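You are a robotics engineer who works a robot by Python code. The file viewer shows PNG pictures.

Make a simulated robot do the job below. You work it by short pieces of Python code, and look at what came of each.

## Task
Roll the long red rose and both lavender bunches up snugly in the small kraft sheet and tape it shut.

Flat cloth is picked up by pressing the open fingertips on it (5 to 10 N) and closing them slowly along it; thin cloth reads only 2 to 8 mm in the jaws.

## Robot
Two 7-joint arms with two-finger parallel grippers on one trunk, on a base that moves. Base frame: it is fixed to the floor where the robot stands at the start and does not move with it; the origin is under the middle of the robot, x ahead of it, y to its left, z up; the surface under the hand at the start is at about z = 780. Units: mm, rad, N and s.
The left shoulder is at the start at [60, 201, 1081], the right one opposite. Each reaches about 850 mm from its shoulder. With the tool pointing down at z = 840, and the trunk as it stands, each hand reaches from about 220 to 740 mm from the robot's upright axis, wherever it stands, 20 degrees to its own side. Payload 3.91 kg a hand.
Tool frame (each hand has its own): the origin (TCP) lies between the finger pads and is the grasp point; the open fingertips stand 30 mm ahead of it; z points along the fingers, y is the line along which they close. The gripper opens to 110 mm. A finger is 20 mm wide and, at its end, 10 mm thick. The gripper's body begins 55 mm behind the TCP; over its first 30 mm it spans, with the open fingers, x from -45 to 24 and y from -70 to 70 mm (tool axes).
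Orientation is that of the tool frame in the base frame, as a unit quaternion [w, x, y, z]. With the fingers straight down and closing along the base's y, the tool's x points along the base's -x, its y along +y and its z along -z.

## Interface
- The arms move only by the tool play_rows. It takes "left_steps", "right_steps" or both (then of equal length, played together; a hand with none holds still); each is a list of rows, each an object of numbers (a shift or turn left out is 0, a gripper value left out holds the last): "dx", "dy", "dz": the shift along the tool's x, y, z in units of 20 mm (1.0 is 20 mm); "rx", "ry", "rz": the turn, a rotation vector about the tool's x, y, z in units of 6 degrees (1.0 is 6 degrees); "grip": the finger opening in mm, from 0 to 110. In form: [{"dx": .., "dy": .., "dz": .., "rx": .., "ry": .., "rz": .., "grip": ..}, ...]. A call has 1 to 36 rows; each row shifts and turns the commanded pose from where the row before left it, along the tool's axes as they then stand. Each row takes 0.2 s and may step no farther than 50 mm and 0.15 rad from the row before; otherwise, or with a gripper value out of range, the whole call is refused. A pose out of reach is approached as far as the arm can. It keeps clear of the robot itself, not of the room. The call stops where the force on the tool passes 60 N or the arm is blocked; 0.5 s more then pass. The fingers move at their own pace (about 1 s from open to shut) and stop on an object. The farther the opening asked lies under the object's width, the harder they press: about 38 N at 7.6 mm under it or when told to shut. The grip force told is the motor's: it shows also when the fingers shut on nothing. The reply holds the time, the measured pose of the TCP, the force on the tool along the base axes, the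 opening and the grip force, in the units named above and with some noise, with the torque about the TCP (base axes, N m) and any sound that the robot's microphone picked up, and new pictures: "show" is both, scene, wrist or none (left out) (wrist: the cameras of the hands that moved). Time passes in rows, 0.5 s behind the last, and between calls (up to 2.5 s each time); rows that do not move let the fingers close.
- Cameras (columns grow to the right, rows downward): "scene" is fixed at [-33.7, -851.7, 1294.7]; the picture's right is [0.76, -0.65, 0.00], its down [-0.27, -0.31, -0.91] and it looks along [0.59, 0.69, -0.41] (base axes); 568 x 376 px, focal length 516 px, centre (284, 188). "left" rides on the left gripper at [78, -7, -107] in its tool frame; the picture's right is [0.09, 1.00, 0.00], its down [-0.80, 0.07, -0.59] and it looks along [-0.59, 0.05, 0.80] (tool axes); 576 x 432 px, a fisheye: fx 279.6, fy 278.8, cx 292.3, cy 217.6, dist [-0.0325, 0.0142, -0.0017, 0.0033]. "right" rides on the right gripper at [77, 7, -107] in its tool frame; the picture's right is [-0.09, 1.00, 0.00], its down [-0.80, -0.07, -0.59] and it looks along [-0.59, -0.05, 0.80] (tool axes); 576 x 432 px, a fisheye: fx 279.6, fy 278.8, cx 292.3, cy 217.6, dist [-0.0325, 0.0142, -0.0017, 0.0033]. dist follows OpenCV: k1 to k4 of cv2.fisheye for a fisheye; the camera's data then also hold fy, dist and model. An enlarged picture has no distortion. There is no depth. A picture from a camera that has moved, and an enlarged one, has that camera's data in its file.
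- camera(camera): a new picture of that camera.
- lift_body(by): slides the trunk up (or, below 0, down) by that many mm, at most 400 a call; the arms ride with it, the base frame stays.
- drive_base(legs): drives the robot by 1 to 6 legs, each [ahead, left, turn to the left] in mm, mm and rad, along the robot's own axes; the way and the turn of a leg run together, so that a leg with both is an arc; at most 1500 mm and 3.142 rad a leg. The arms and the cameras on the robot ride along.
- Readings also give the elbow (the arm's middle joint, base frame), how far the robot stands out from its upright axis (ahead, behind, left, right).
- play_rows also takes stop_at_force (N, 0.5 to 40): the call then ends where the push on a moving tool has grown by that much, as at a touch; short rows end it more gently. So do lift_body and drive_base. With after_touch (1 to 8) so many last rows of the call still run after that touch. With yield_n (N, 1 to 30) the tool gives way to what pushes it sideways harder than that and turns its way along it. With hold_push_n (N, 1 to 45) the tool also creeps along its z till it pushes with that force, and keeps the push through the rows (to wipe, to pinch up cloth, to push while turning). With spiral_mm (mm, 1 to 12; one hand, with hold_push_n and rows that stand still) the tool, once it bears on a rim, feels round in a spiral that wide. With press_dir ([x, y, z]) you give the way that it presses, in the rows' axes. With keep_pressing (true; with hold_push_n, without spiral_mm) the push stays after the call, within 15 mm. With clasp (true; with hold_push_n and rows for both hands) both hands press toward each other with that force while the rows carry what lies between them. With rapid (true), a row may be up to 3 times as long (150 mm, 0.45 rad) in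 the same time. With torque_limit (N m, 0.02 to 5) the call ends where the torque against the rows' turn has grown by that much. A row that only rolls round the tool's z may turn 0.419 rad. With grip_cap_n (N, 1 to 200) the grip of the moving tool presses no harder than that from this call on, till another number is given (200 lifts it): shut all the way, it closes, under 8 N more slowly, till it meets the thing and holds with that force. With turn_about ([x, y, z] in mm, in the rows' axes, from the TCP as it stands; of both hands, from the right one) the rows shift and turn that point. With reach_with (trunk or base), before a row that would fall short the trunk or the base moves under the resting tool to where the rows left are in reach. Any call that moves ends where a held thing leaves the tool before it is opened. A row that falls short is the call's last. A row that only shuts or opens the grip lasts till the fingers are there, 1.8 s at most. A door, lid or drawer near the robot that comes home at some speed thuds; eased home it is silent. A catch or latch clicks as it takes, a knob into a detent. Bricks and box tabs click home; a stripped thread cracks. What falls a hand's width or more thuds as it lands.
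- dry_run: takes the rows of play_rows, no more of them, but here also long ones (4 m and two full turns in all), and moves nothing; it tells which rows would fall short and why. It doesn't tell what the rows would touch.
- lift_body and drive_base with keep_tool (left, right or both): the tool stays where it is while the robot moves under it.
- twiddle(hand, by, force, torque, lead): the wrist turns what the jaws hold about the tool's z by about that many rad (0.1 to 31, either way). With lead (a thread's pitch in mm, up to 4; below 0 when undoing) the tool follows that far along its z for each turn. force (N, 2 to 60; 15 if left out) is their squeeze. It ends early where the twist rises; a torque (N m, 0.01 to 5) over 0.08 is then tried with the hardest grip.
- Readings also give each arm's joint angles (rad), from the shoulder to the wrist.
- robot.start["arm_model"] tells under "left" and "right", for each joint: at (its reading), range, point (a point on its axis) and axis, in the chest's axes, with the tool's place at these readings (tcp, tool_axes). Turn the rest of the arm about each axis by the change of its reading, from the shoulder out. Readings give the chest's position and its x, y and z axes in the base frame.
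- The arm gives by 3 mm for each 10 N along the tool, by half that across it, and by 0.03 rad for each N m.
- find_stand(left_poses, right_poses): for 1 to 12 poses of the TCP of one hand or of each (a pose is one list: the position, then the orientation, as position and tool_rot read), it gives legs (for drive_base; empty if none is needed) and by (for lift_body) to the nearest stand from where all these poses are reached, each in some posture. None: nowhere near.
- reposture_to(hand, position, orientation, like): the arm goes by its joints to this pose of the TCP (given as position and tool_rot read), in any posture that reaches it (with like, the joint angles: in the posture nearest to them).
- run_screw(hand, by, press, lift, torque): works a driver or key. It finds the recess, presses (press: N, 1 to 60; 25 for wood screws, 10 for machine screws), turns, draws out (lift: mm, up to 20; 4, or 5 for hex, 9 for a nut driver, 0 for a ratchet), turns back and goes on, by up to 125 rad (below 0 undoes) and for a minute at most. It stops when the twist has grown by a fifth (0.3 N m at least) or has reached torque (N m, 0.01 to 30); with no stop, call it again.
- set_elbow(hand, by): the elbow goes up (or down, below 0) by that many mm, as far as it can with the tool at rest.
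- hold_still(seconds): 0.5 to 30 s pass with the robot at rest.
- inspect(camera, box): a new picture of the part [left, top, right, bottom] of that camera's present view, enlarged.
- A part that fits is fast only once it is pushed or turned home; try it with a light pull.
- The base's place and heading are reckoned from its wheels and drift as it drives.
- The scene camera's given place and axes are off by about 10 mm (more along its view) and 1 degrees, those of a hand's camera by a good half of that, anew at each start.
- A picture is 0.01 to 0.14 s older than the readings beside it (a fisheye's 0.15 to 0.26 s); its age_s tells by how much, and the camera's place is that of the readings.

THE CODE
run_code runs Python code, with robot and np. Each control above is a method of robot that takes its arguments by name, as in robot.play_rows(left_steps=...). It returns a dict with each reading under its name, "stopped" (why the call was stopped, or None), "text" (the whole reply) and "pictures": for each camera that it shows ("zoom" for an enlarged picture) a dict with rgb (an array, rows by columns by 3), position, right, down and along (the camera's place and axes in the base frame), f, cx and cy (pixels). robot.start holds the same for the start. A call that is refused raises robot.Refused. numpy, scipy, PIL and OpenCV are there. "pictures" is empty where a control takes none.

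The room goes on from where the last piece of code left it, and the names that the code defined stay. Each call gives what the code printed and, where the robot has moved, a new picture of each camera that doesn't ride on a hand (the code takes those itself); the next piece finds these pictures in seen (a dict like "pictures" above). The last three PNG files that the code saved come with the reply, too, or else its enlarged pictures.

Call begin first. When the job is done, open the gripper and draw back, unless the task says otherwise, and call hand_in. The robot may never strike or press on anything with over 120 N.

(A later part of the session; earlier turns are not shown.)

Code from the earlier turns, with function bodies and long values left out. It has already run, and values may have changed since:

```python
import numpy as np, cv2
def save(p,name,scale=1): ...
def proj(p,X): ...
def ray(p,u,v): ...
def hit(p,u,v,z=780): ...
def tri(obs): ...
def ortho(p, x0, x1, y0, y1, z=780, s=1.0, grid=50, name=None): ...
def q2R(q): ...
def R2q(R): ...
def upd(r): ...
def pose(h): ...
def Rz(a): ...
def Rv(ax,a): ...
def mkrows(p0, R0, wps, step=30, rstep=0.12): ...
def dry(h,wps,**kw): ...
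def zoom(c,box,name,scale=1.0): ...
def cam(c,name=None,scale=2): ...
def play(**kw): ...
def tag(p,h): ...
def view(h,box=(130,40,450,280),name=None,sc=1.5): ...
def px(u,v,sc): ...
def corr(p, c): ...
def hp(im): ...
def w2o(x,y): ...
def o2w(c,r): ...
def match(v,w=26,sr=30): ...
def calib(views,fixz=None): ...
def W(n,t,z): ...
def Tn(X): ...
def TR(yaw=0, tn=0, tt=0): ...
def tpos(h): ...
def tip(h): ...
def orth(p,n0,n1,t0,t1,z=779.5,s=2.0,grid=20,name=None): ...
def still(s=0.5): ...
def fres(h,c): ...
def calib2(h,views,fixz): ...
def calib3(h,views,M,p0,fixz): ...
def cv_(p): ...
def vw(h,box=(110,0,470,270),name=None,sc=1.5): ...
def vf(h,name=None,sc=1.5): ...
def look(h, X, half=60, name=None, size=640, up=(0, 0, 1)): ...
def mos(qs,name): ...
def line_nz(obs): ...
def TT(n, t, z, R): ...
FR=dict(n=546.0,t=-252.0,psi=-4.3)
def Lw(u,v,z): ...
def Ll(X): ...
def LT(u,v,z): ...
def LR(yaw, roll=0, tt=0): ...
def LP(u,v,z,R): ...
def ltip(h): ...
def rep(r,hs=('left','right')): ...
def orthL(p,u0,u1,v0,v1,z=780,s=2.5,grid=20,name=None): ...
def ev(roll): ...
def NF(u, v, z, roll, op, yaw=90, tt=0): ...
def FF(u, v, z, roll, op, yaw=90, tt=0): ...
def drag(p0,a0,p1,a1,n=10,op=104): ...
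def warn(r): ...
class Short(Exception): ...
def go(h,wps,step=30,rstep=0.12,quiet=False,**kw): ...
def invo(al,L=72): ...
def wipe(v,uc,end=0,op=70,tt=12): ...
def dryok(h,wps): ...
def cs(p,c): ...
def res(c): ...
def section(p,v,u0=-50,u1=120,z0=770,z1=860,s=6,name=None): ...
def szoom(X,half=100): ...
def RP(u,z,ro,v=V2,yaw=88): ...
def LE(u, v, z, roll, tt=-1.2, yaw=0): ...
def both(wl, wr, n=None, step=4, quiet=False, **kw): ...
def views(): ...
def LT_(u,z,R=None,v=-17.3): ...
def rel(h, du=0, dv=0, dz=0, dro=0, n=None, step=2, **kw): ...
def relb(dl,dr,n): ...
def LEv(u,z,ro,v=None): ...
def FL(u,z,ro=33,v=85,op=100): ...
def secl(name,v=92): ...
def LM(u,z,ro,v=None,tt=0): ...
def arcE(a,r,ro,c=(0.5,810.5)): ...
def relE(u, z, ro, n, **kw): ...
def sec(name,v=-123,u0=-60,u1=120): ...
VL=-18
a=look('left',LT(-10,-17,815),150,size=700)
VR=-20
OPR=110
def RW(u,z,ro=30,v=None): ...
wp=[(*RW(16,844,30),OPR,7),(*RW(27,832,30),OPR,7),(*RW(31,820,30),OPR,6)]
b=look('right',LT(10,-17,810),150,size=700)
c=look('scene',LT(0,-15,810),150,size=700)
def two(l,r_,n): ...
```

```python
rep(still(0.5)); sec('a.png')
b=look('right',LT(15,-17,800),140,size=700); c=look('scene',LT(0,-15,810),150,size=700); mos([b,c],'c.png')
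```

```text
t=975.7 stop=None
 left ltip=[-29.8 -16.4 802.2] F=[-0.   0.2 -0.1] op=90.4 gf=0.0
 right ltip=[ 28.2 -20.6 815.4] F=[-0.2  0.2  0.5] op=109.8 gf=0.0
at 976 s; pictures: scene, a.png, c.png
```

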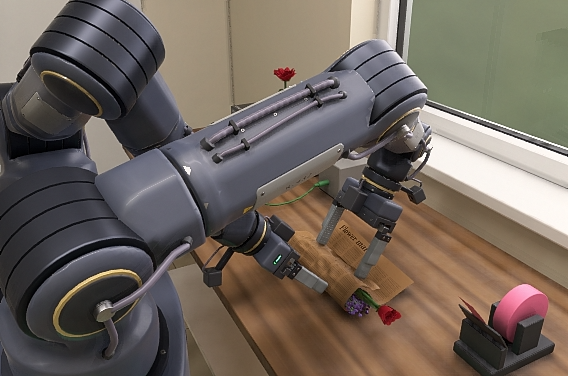

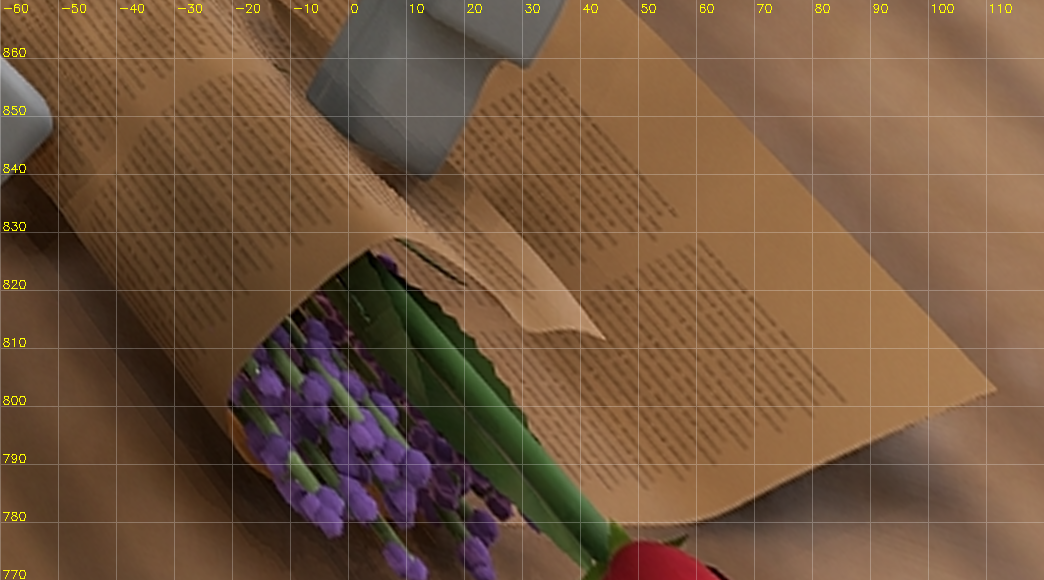

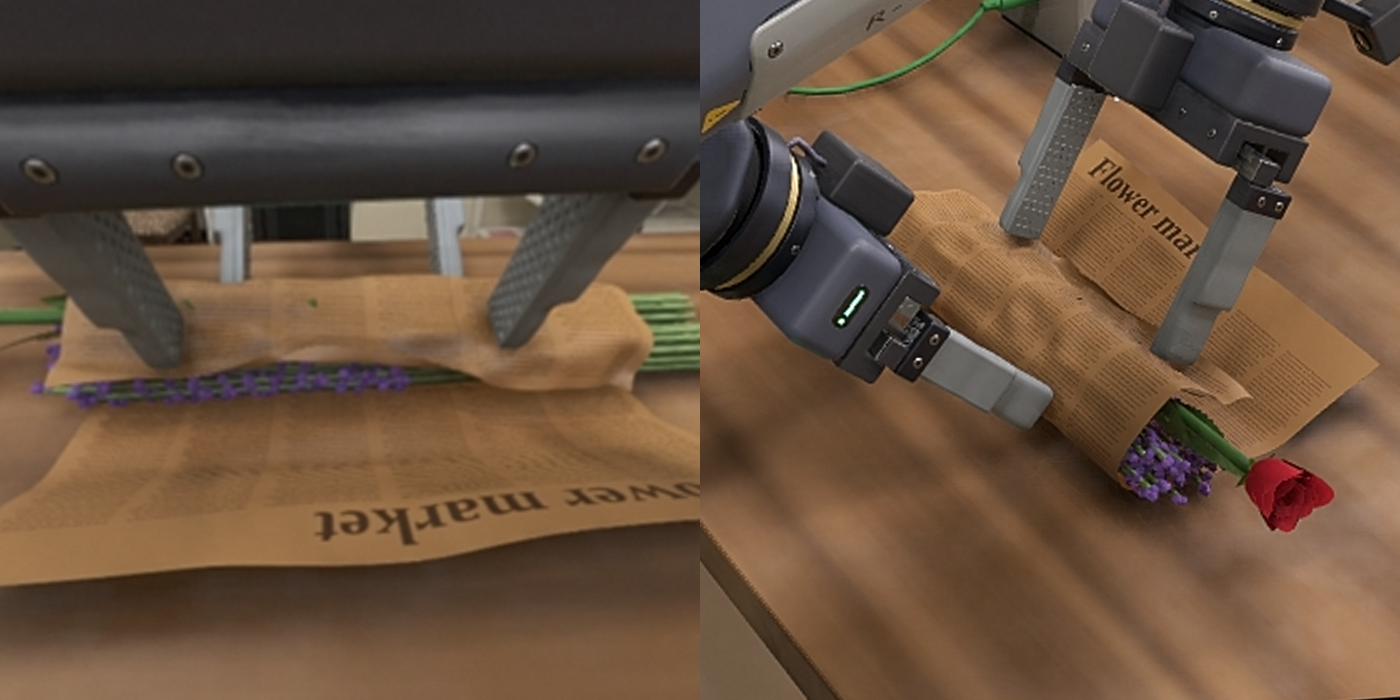

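```python
b=look('right',LT(15,60,795),120,size=1000); orthL(b,-40,120,-40,170,z=790,s=4.5,grid=10,name='a.png')
a=look('left',LT(-10,30,795),170,size=1100); orthL(a,-70,50,-170,170,z=788,s=3.5,grid=10,name='b.png')
```

```text
at 976 s; pictures: a.png, b.png
```

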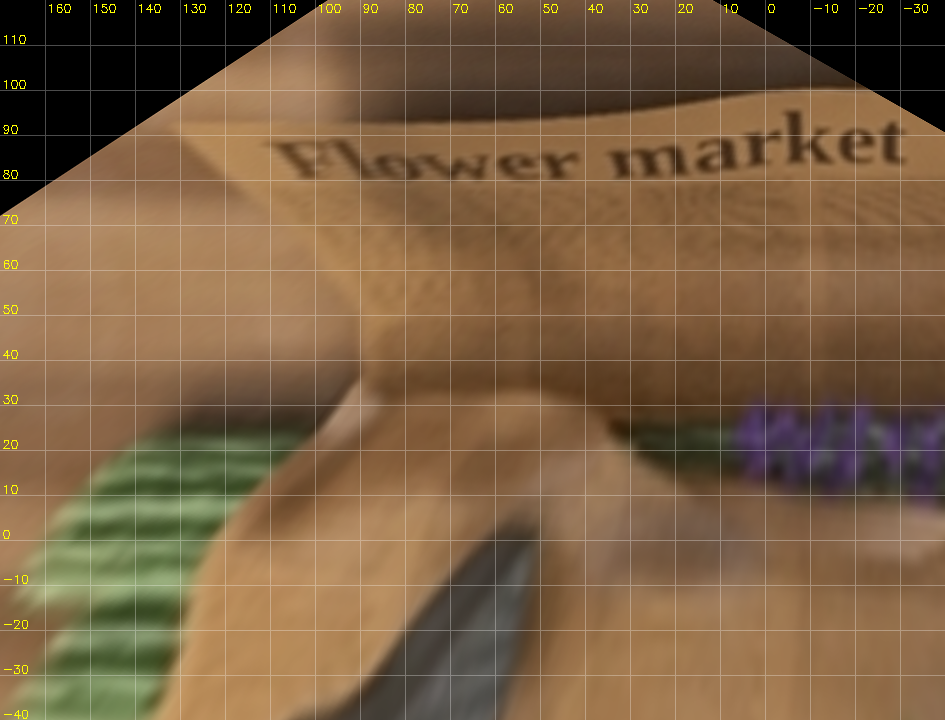

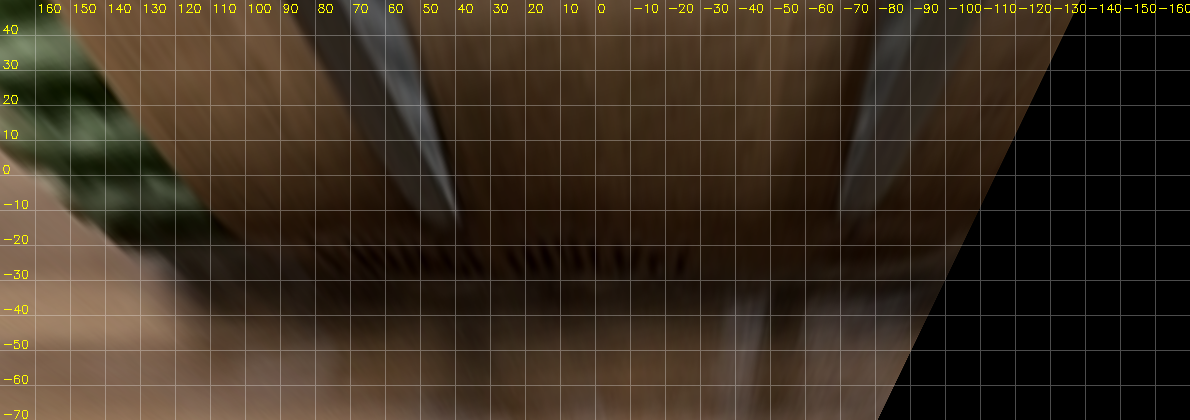

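```python
def reframe(dpsi,du=0,dv=0,pv=-20):
    P0=Lw(du,pv+dv,0); FR['psi']+=dpsi
    d=Tn(P0)-Tn(Lw(0,pv,0)); FR['n']+=float(d[0]); FR['t']+=float(d[1])
reframe(2.8); print(FR)
def RW(u,z,ro=30,v=None): return LE(u,VR if v is None else v,z,ro,tt=0,yaw=180)
def RU(u,z,ro=30): # by the near upper tip edge
    e=np.array([u,z])+20*ev(ro); return RW(e[0],e[1],ro)
def two(l,r_,n): return both((*LM(*l),None),(*RU(*r_),None),n=n,quiet=True)
print(ev(30),ev(-45))
print(dryok('left',[(*LM(-34,791,-45),None,4)]))
two((-37,795,-45),(22,815,30),4)
two((-33,790.5,-45),(23,806,30),5); rep(still(0.5)); sec('a.png')
b=look('right',LT(15,-17,800),140,size=700); c=look('scene',LT(0,-15,810),150,size=700); mos([b,c],'c.png')
```

```text
{'n': 565.2889246677943, 't': -202.38232777710164, 'psi': 1.4999999999999998}
[ 0.8660254 -0.5      ] [0.70710678 0.70710678]
True
t=978.9 stop=None
 left ltip=[-31.6 -17.5 789.4] F=[-0.2 -0.2 -0. ] op=90.4 gf=0.0
 right ltip=[ 31.7 -20.1 800.6] F=[ 0.1 -0.1  0.6] op=109.8 gf=0.0
at 979 s; pictures: scene, a.png, c.png
```

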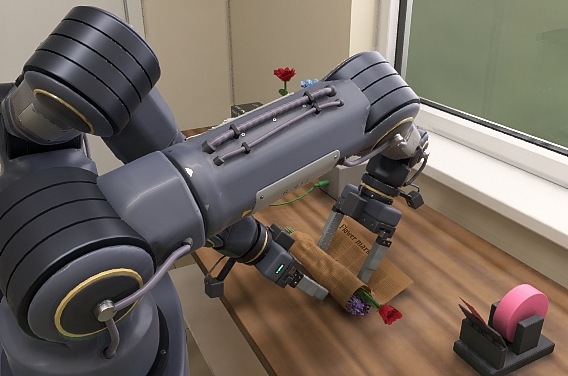

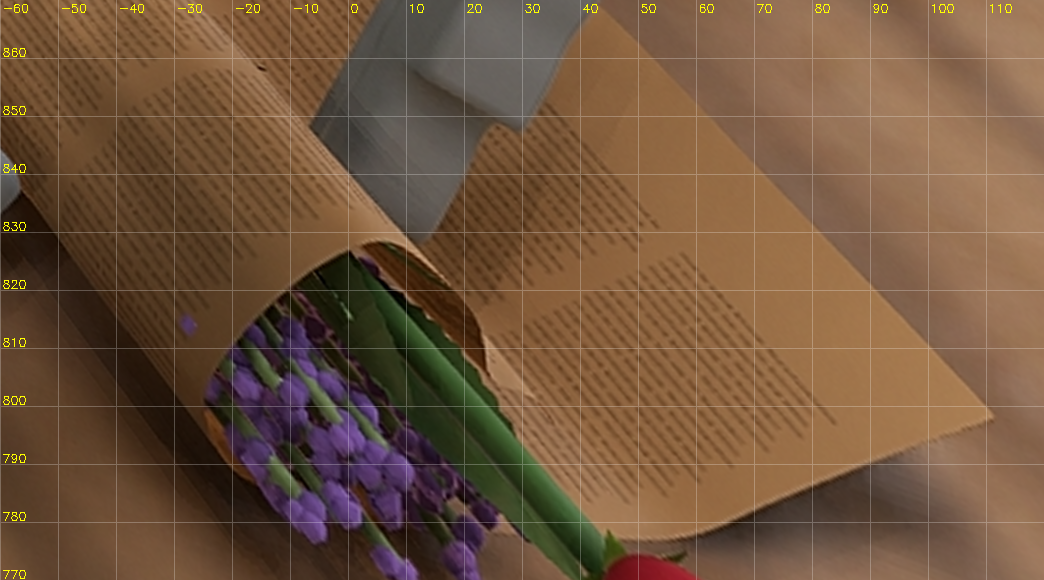

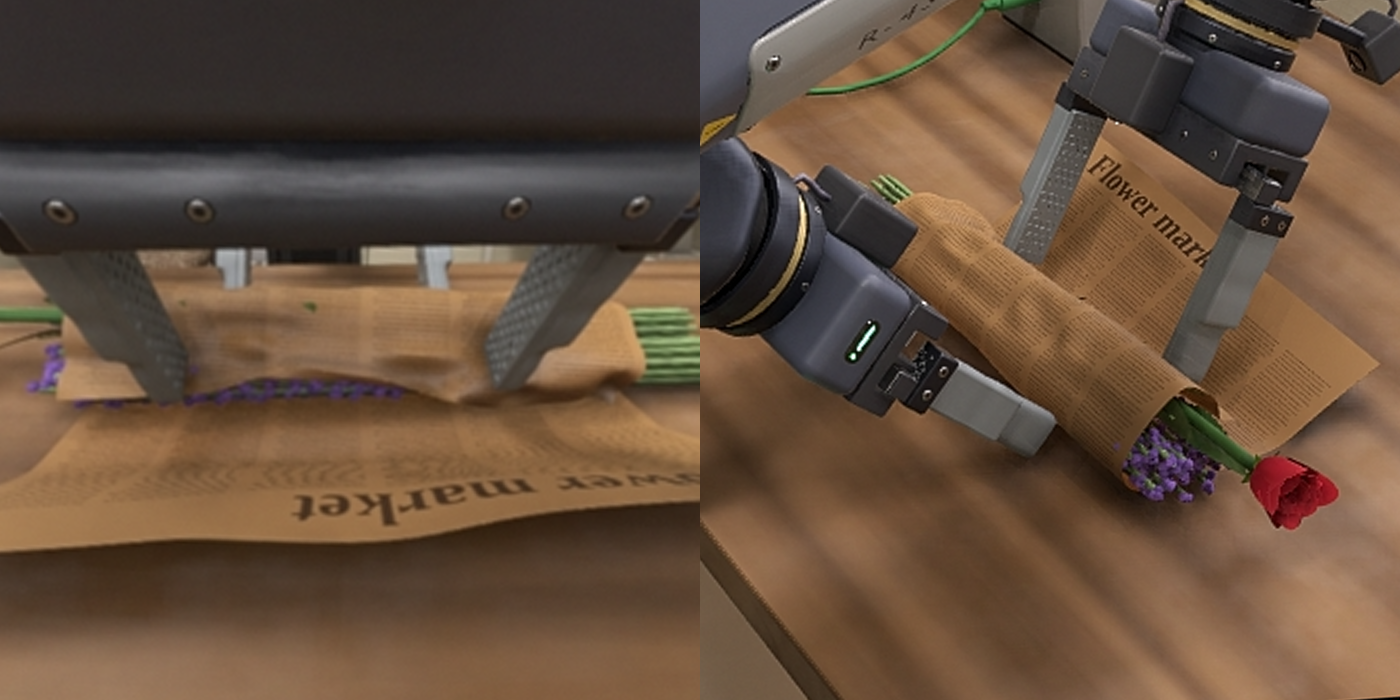

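```python
def rollpose(D,B0=14.,cl=0.):
    a=np.radians(D); M=np.array([[np.cos(a),np.sin(a)],[-np.sin(a),np.cos(a)]])
    B=np.array([B0+12.5*a,791.5]); A=B+M@[-23.5,4]; Ro=B+M@[-6,21]; U=B+M@[9,14.1]
    th=np.radians(max(175-D,135)); r=13.3+cl
    L=A+r*np.array([np.cos(th),np.sin(th)])+13.3*np.radians(max(0,D-40))*np.array([.707,.707])-7.07
    return L,U,A,B,Ro
def rollto(Ds,B0=14.,cl=0.,Ufun=None):
    pl,Rl=pose('left'); pr,Rr=pose('right'); wl=[];wr=[]
    for D in Ds:
        L,U,A,B,Ro=rollpose(D,B0,cl)
        if Ufun: U=Ufun(D,U,B,Ro)
        wl.append((*LM(L[0],L[1],-45),None,1)); wr.append((*RU(U[0],U[1]),None,1))
    r=play(left_steps=mkrows(pl,Rl,wl),right_steps=mkrows(pr,Rr,wr))
    if r['stopped'] or warn(r): rep(r)
    print(np.round(rollpose(Ds[-1],B0,cl),1).tolist())
rollto(np.arange(0,16,2.5),cl=0.5); rep(still(0.5)); sec('a.png')
rollto(np.arange(17.5,31,2.5),cl=0.5); rep(still(0.5)); sec('b.png')
b=look('right',LT(25,-17,800),140,size=700); c=look('scene',LT(10,-15,810),150,size=700); mos([b,c],'c.png')
```

```text
[[-24.4, 799.1], [29.6, 802.8], [-4.4, 801.4], [17.3, 791.5], [16.9, 813.3]]
t=981.1 stop=None
 left ltip=[-24.9 -18.4 799.6] F=[-0.2  0.1  0.4] op=90.4 gf=0.0
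 right ltip=[ 37.4 -19.8 796.5] F=[-0.  -0.2 -0.3] op=109.8 gf=0.0
[[-16.2, 807.6], [35.4, 799.2], [2.2, 806.7], [20.5, 791.5], [25.8, 812.7]]
t=983.3 stop=None
 left ltip=[-15.4 -16.9 807.2] F=[-0.3  0.3  0. ] op=90.4 gf=0.1
 right ltip=[ 43.2 -21.6 796.2] F=[-0.3  0.2  0.1] op=109.8 gf=0.1
at 983 s; pictures: scene, a.png, b.png, c.png
```

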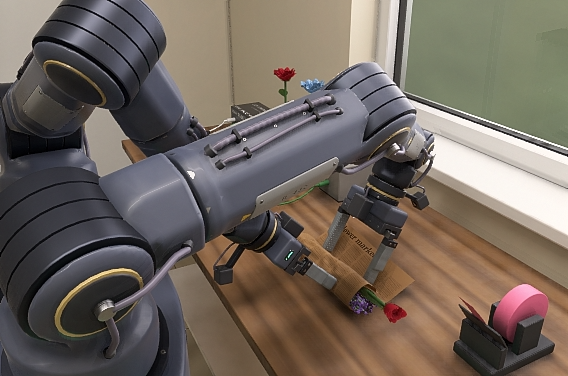

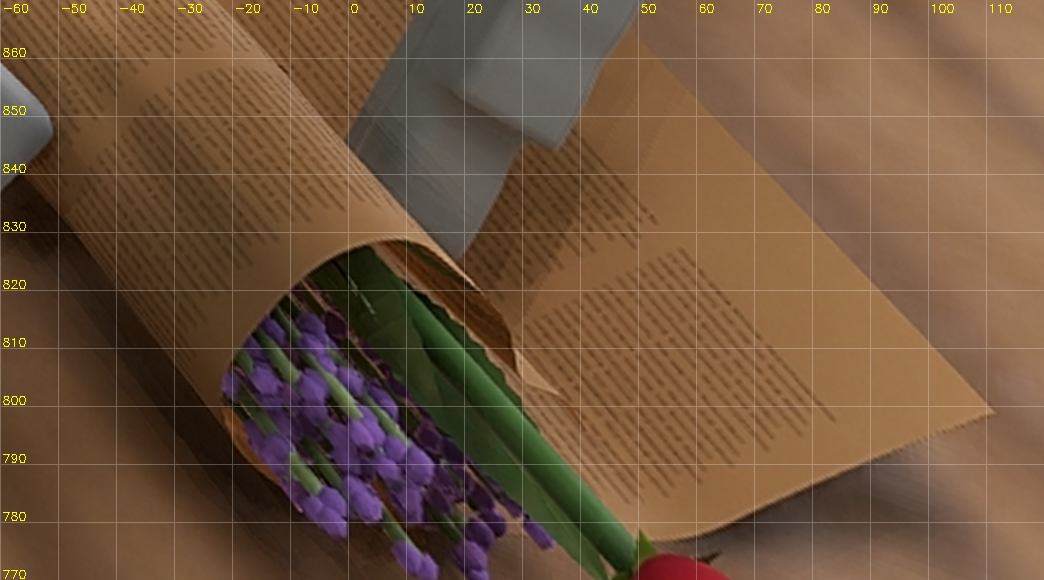

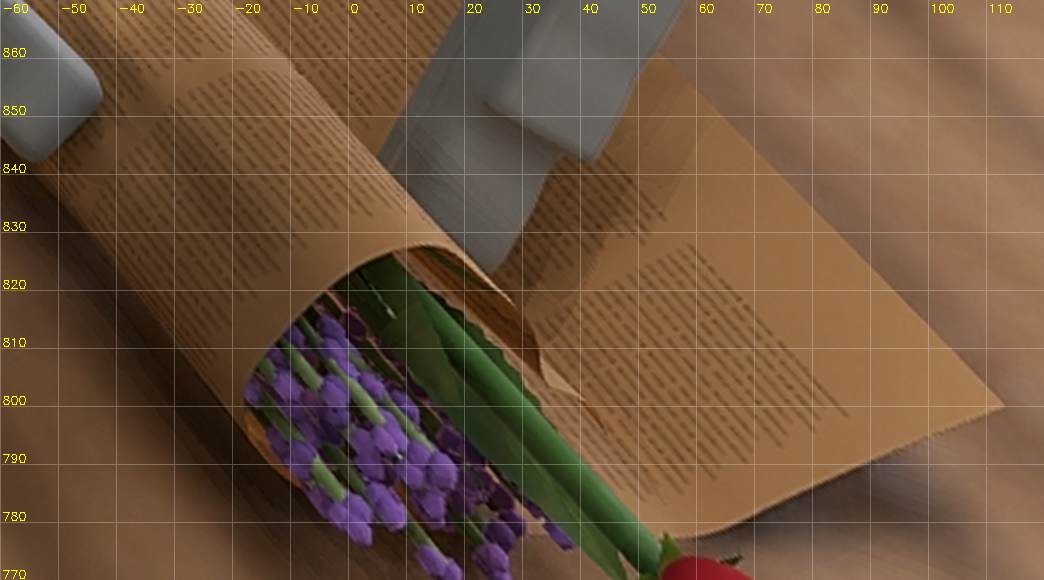

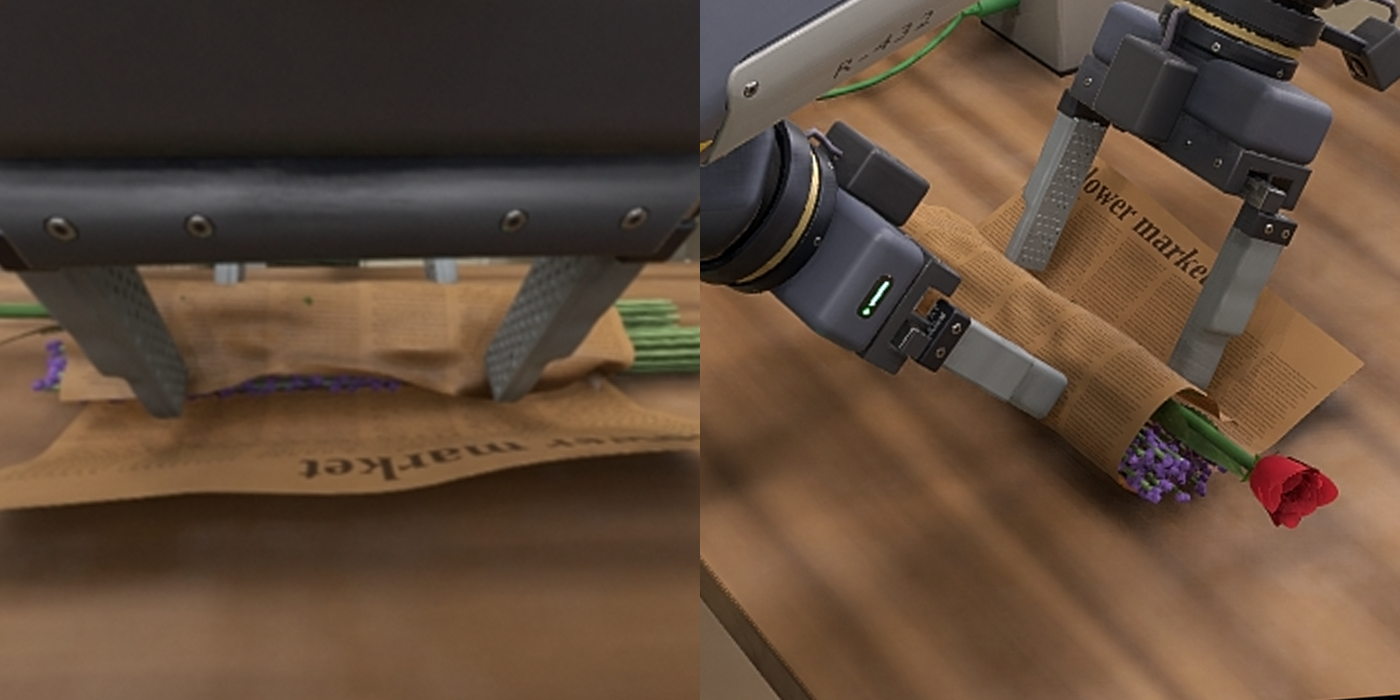

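```python
two((-3,812.5,-45),(35,799,30),6); rep(still(0.5)); sec('a.png')
two((6,817.5,-45),(36,796,30),5); rep(still(0.5)); sec('b.png')
b=look('right',LT(25,-17,800),140,size=700); c=look('scene',LT(10,-15,810),150,size=700); mos([b,c],'c.png')
```

```text
t=985.4 stop=None
 left ltip=[ -4.  -19.1 813.7] F=[-1.3  0.7  0.3] op=90.4 gf=0.2
 right ltip=[ 45.  -19.5 794.4] F=[ 1.4 -0.4  1.8] op=109.8 gf=0.0
t=987.3 stop=None
 left ltip=[  5.3 -17.8 817.6] F=[-1.4 -0.1  0.4] op=90.3 gf=0.1
 right ltip=[ 45.2 -20.  792.8] F=[3.4 0.6 6.4] op=109.8 gf=0.0
at 988 s; pictures: scene, a.png, b.png, c.png
```

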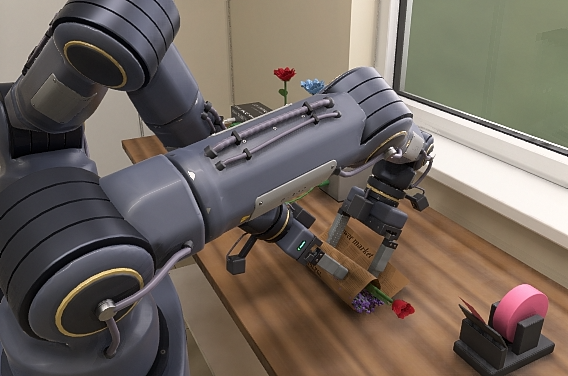

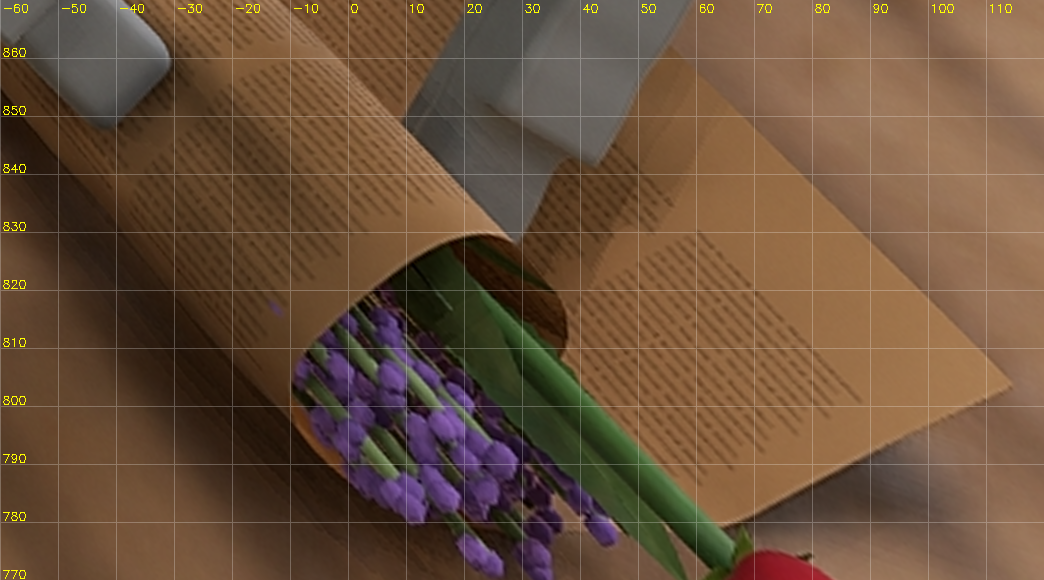

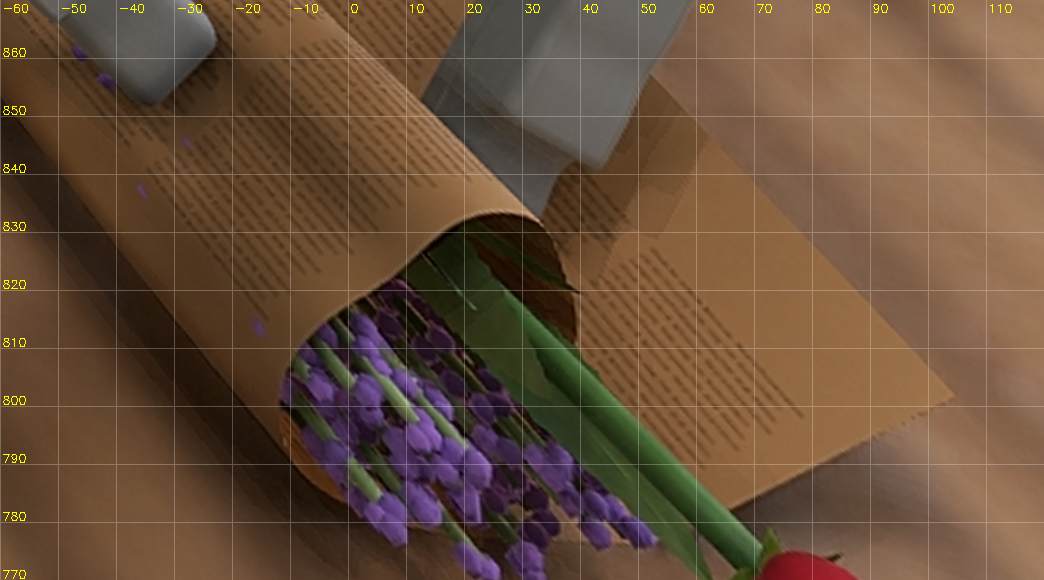

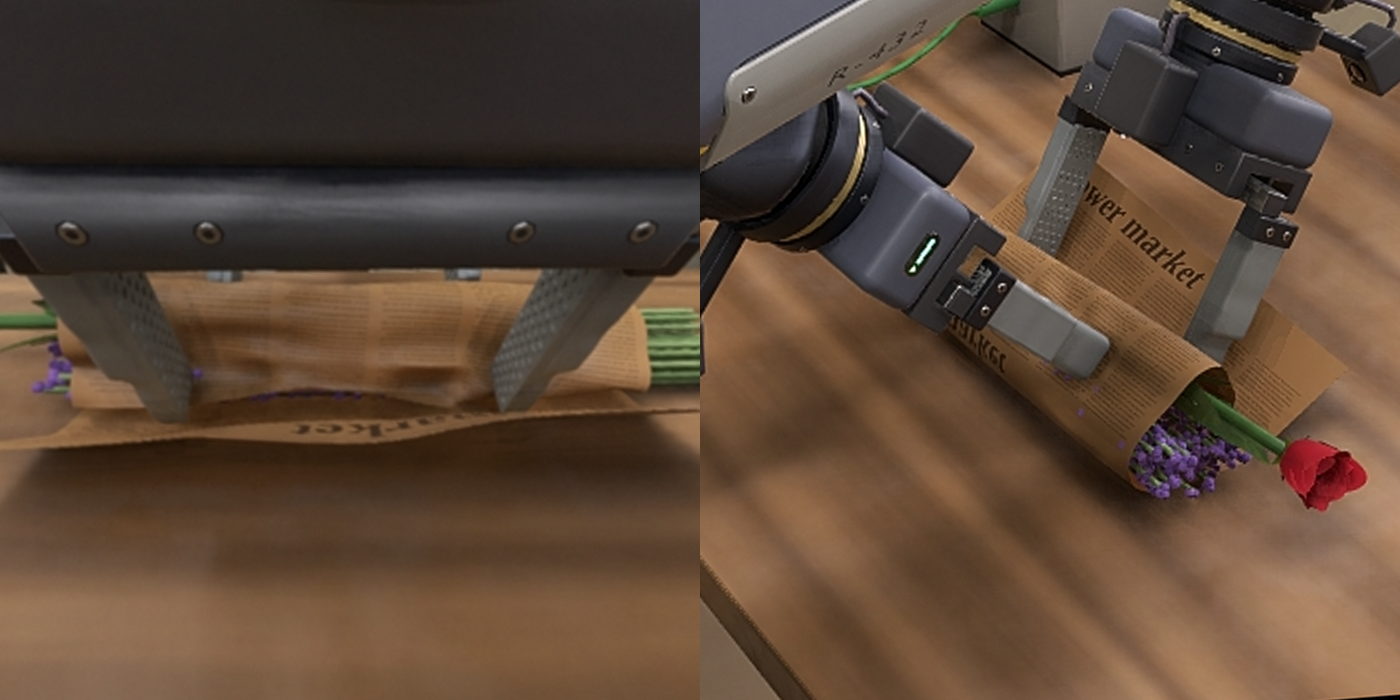

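```python
rel('right',du=3.5,dz=1.5,n=2); rep(still(0.5)); sec('a.png')
a=look('left',LT(10,0,805),170,size=800); b=look('right',LT(30,0,800),170,size=800); mos([a,b],'b.png')
c=look('scene',LT(20,-15,810),170,size=1000,name='c.png')
```

```text
t=989.6 stop=None
 left ltip=[  5.5 -17.8 817.6] F=[-0.1  0.1  0.3] op=90.3 gf=0.0
 right ltip=[ 48.4 -19.5 791. ] F=[-0.1 -0.3 -0.2] op=109.8 gf=0.0
at 990 s; pictures: scene, a.png, b.png, c.png
```

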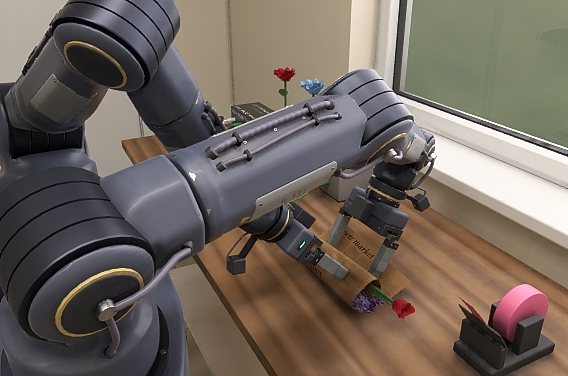

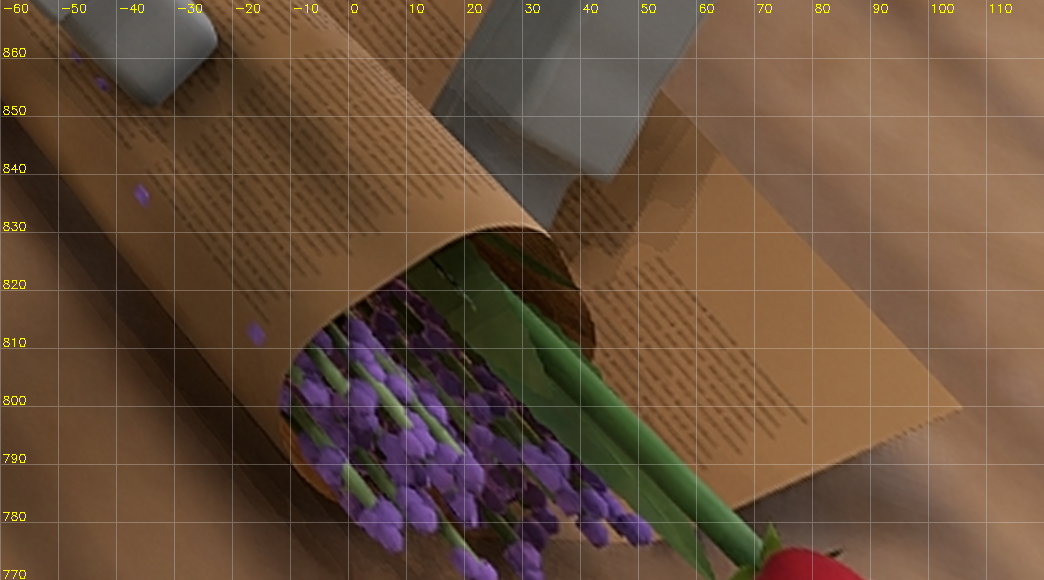

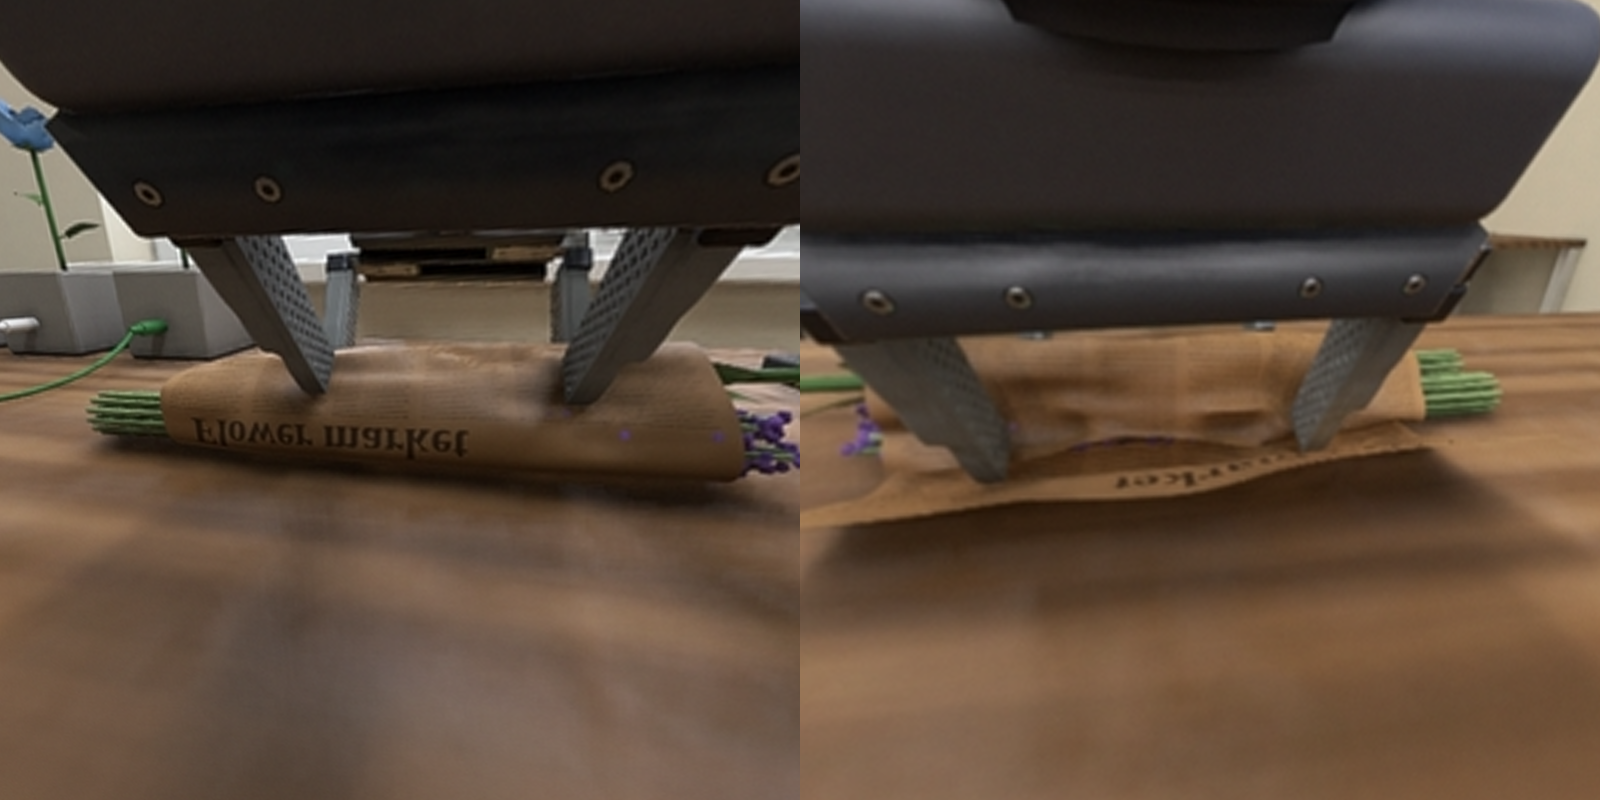

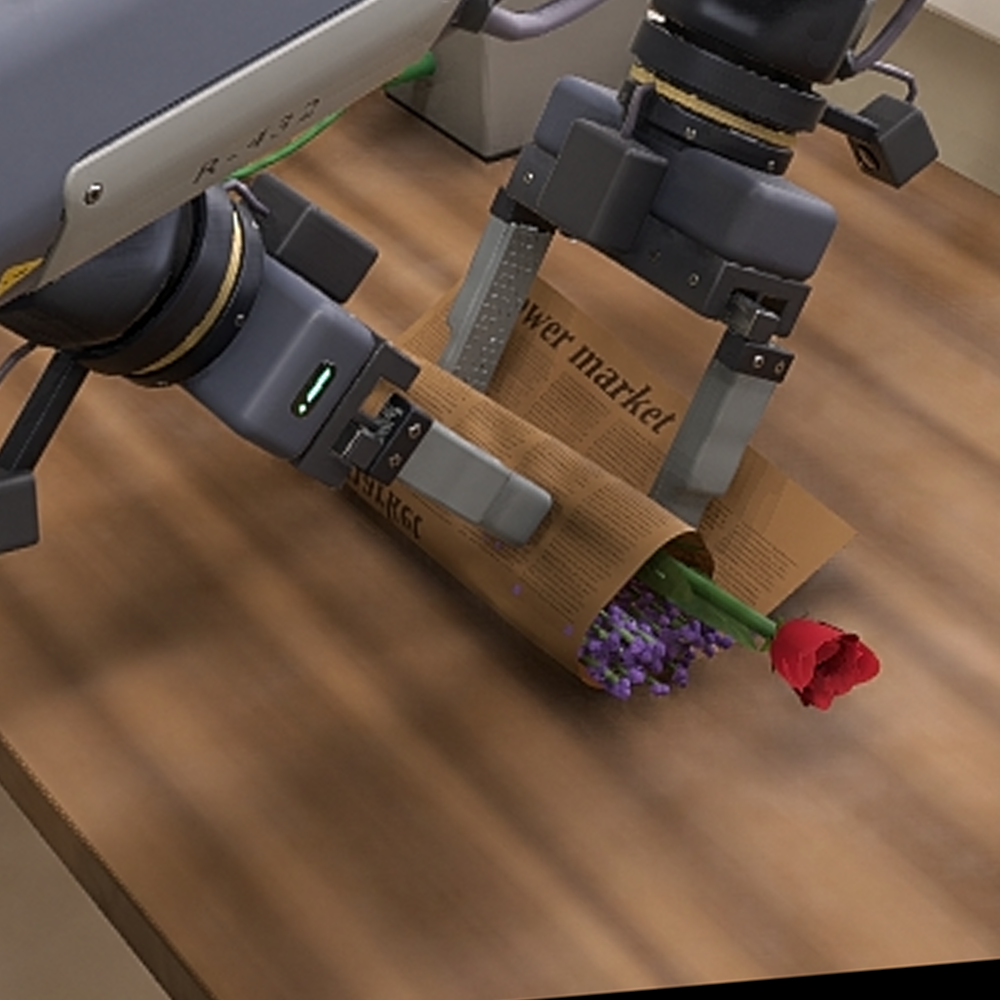

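```python
orthL(c,-50,130,-200,120,z=792,s=3.2,grid=20,name='a.png')
orthL(c,-50,130,-200,120,z=815,s=3.2,grid=20,name='b.png')
# rose head and stem from two cameras
aa=look('left',LT(35,-150,813),60,size=600); bb=look('right',LT(35,-150,813),60,size=600); cc=look('scene',LT(35,-150,813),60,size=600); mos([aa,bb,cc],'c.png')
```

```text
at 990 s; pictures: a.png, b.png, c.png
```

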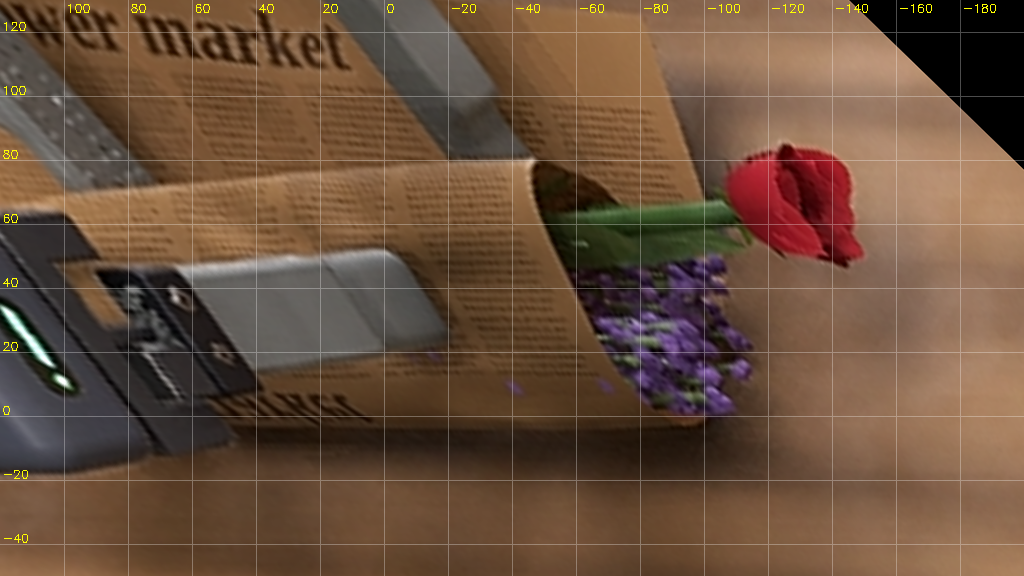

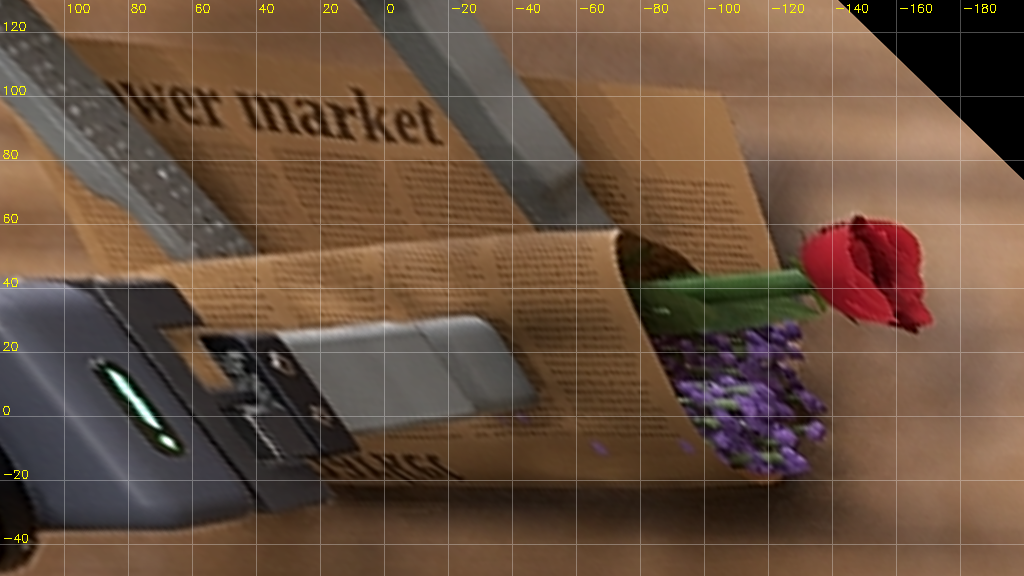

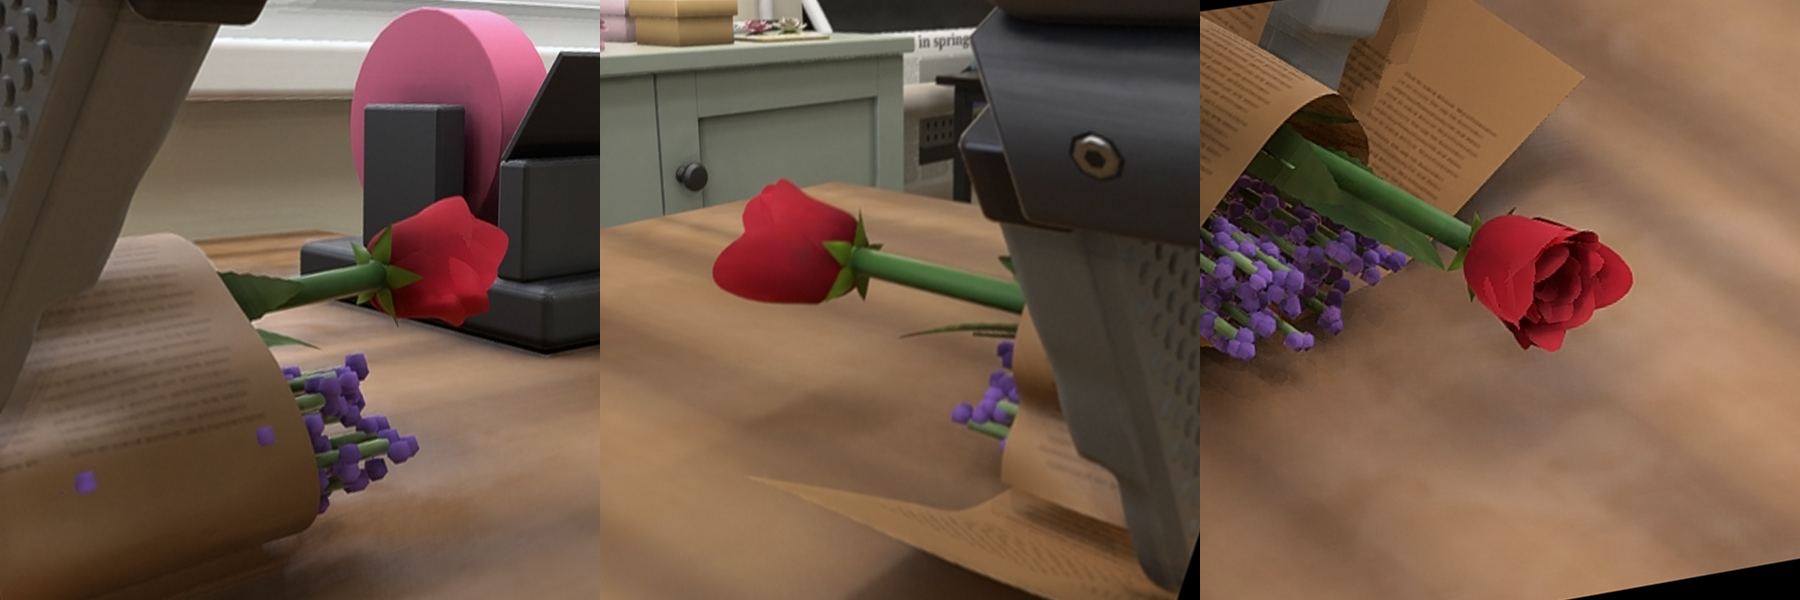

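```python
def LEw(u,z,ro,v=None): return LE(u,VL if v is None else v,z,ro,tt=0)
tr=ltip('right')[[0,2]]; U=tr-10*ev(30); print(U)
wp=[(*RU(U[0],U[1]+1.5,37),None,5)]
print(dryok('right',wp)); go('right',wp,quiet=True)
wp=[(*LEw(-5,817,-45),None,3),(*LEw(4,837,-40),44,5),(*LEw(30,840,-30),44,6),(*LEw(46,828,-25),44,5),(*LEw(44,813,-25),44,6)]
print(dryok('left',wp)); go('left',wp,quiet=True); rep(still(0.5)); sec('a.png')
b=look('right',LT(30,-17,800),140,size=700); c=look('scene',LT(20,-15,820),150,size=700); mos([b,c],'c.png')
```

```text
[ 39.69540992 795.98171246]
True
True
t=996.6 stop=None
 left ltip=[ 54.2 -17.9 816.4] F=[-0.2 -0.1 -0.1] op=44.0 gf=0.1
 right ltip=[ 47.4 -20.1 792.3] F=[0.1 0.5 0.3] op=109.8 gf=0.0
at 997 s; pictures: scene, a.png, c.png
```

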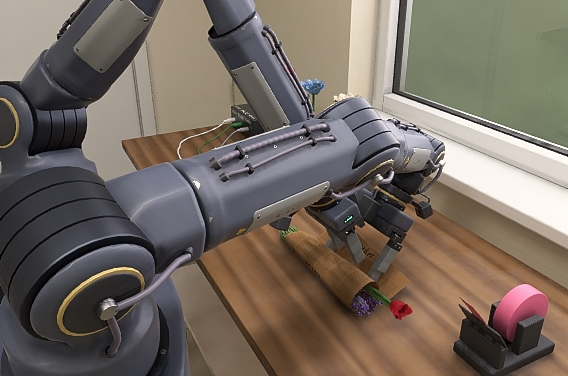

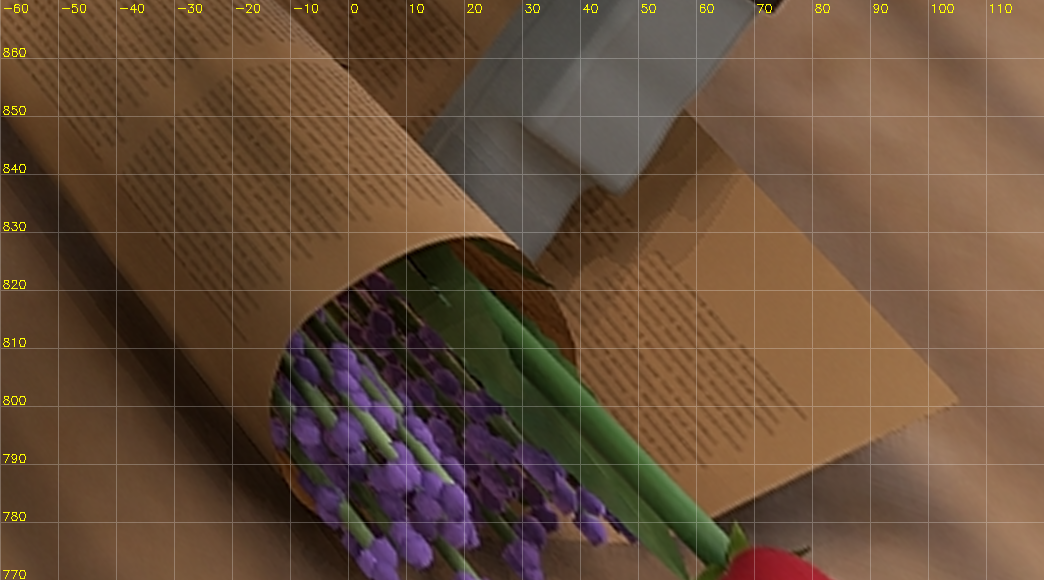

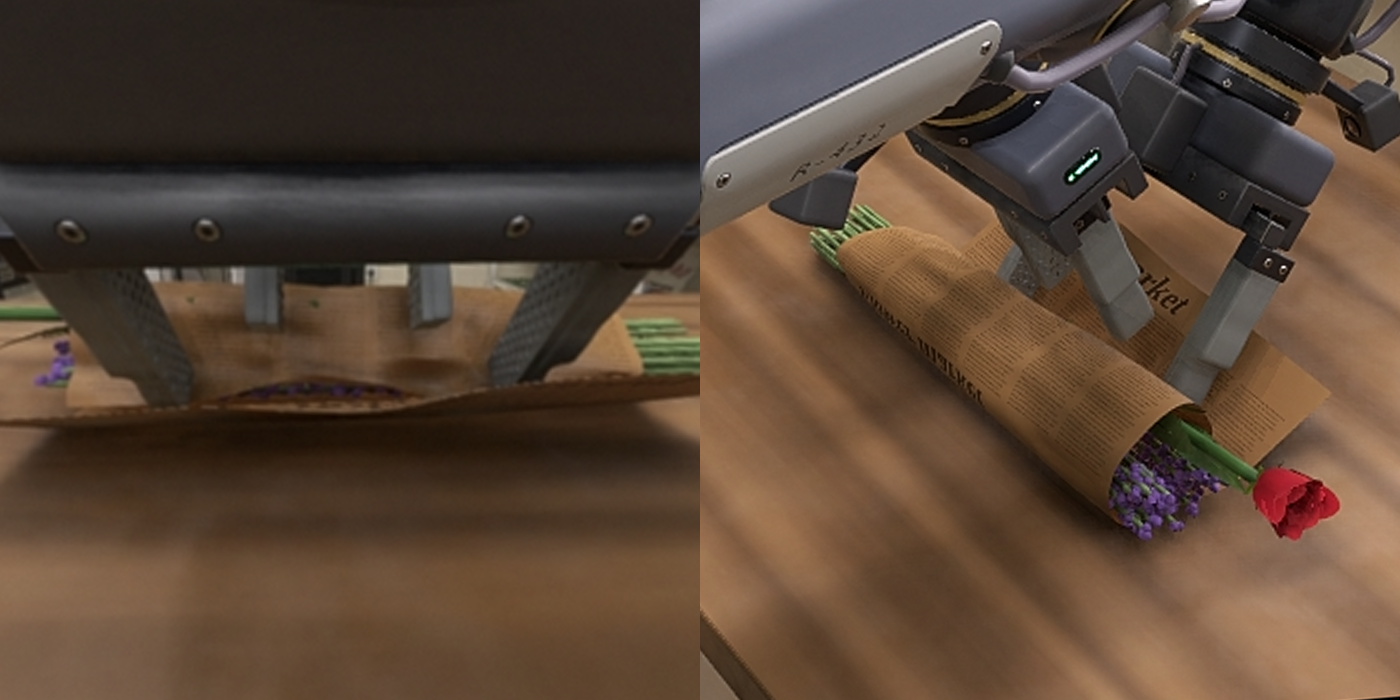

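```python
go('left',[(*LEw(38,809,-25),44,4)],quiet=True); rep(still(0.5)); sec('a.png')
r=go('left',[(*LEw(32,804,-25),44,7)],quiet=True,stop_at_force=2.0); print(r['stopped']); rep(still(0.5)); sec('b.png')
b=look('right',LT(30,-17,800),140,size=700); c=look('scene',LT(20,-15,820),150,size=700); mos([b,c],'c.png')
```

```text
t=998.2 stop=None
 left ltip=[ 45.9 -18.2 813.5] F=[ 0.   0.4 -0.1] op=44.0 gf=0.1
 right ltip=[ 47.3 -20.1 792.3] F=[ 0.3 -0.1  0.4] op=109.8 gf=0.1
None
t=1000.3 stop=None
 left ltip=[ 43.2 -18.1 809.2] F=[0.1 0.5 0.8] op=44.0 gf=0.0
 right ltip=[ 47.3 -20.1 792.2] F=[ 0.2  0.2 -0.1] op=109.8 gf=0.0
at 1001 s; pictures: scene, a.png, b.png, c.png
```

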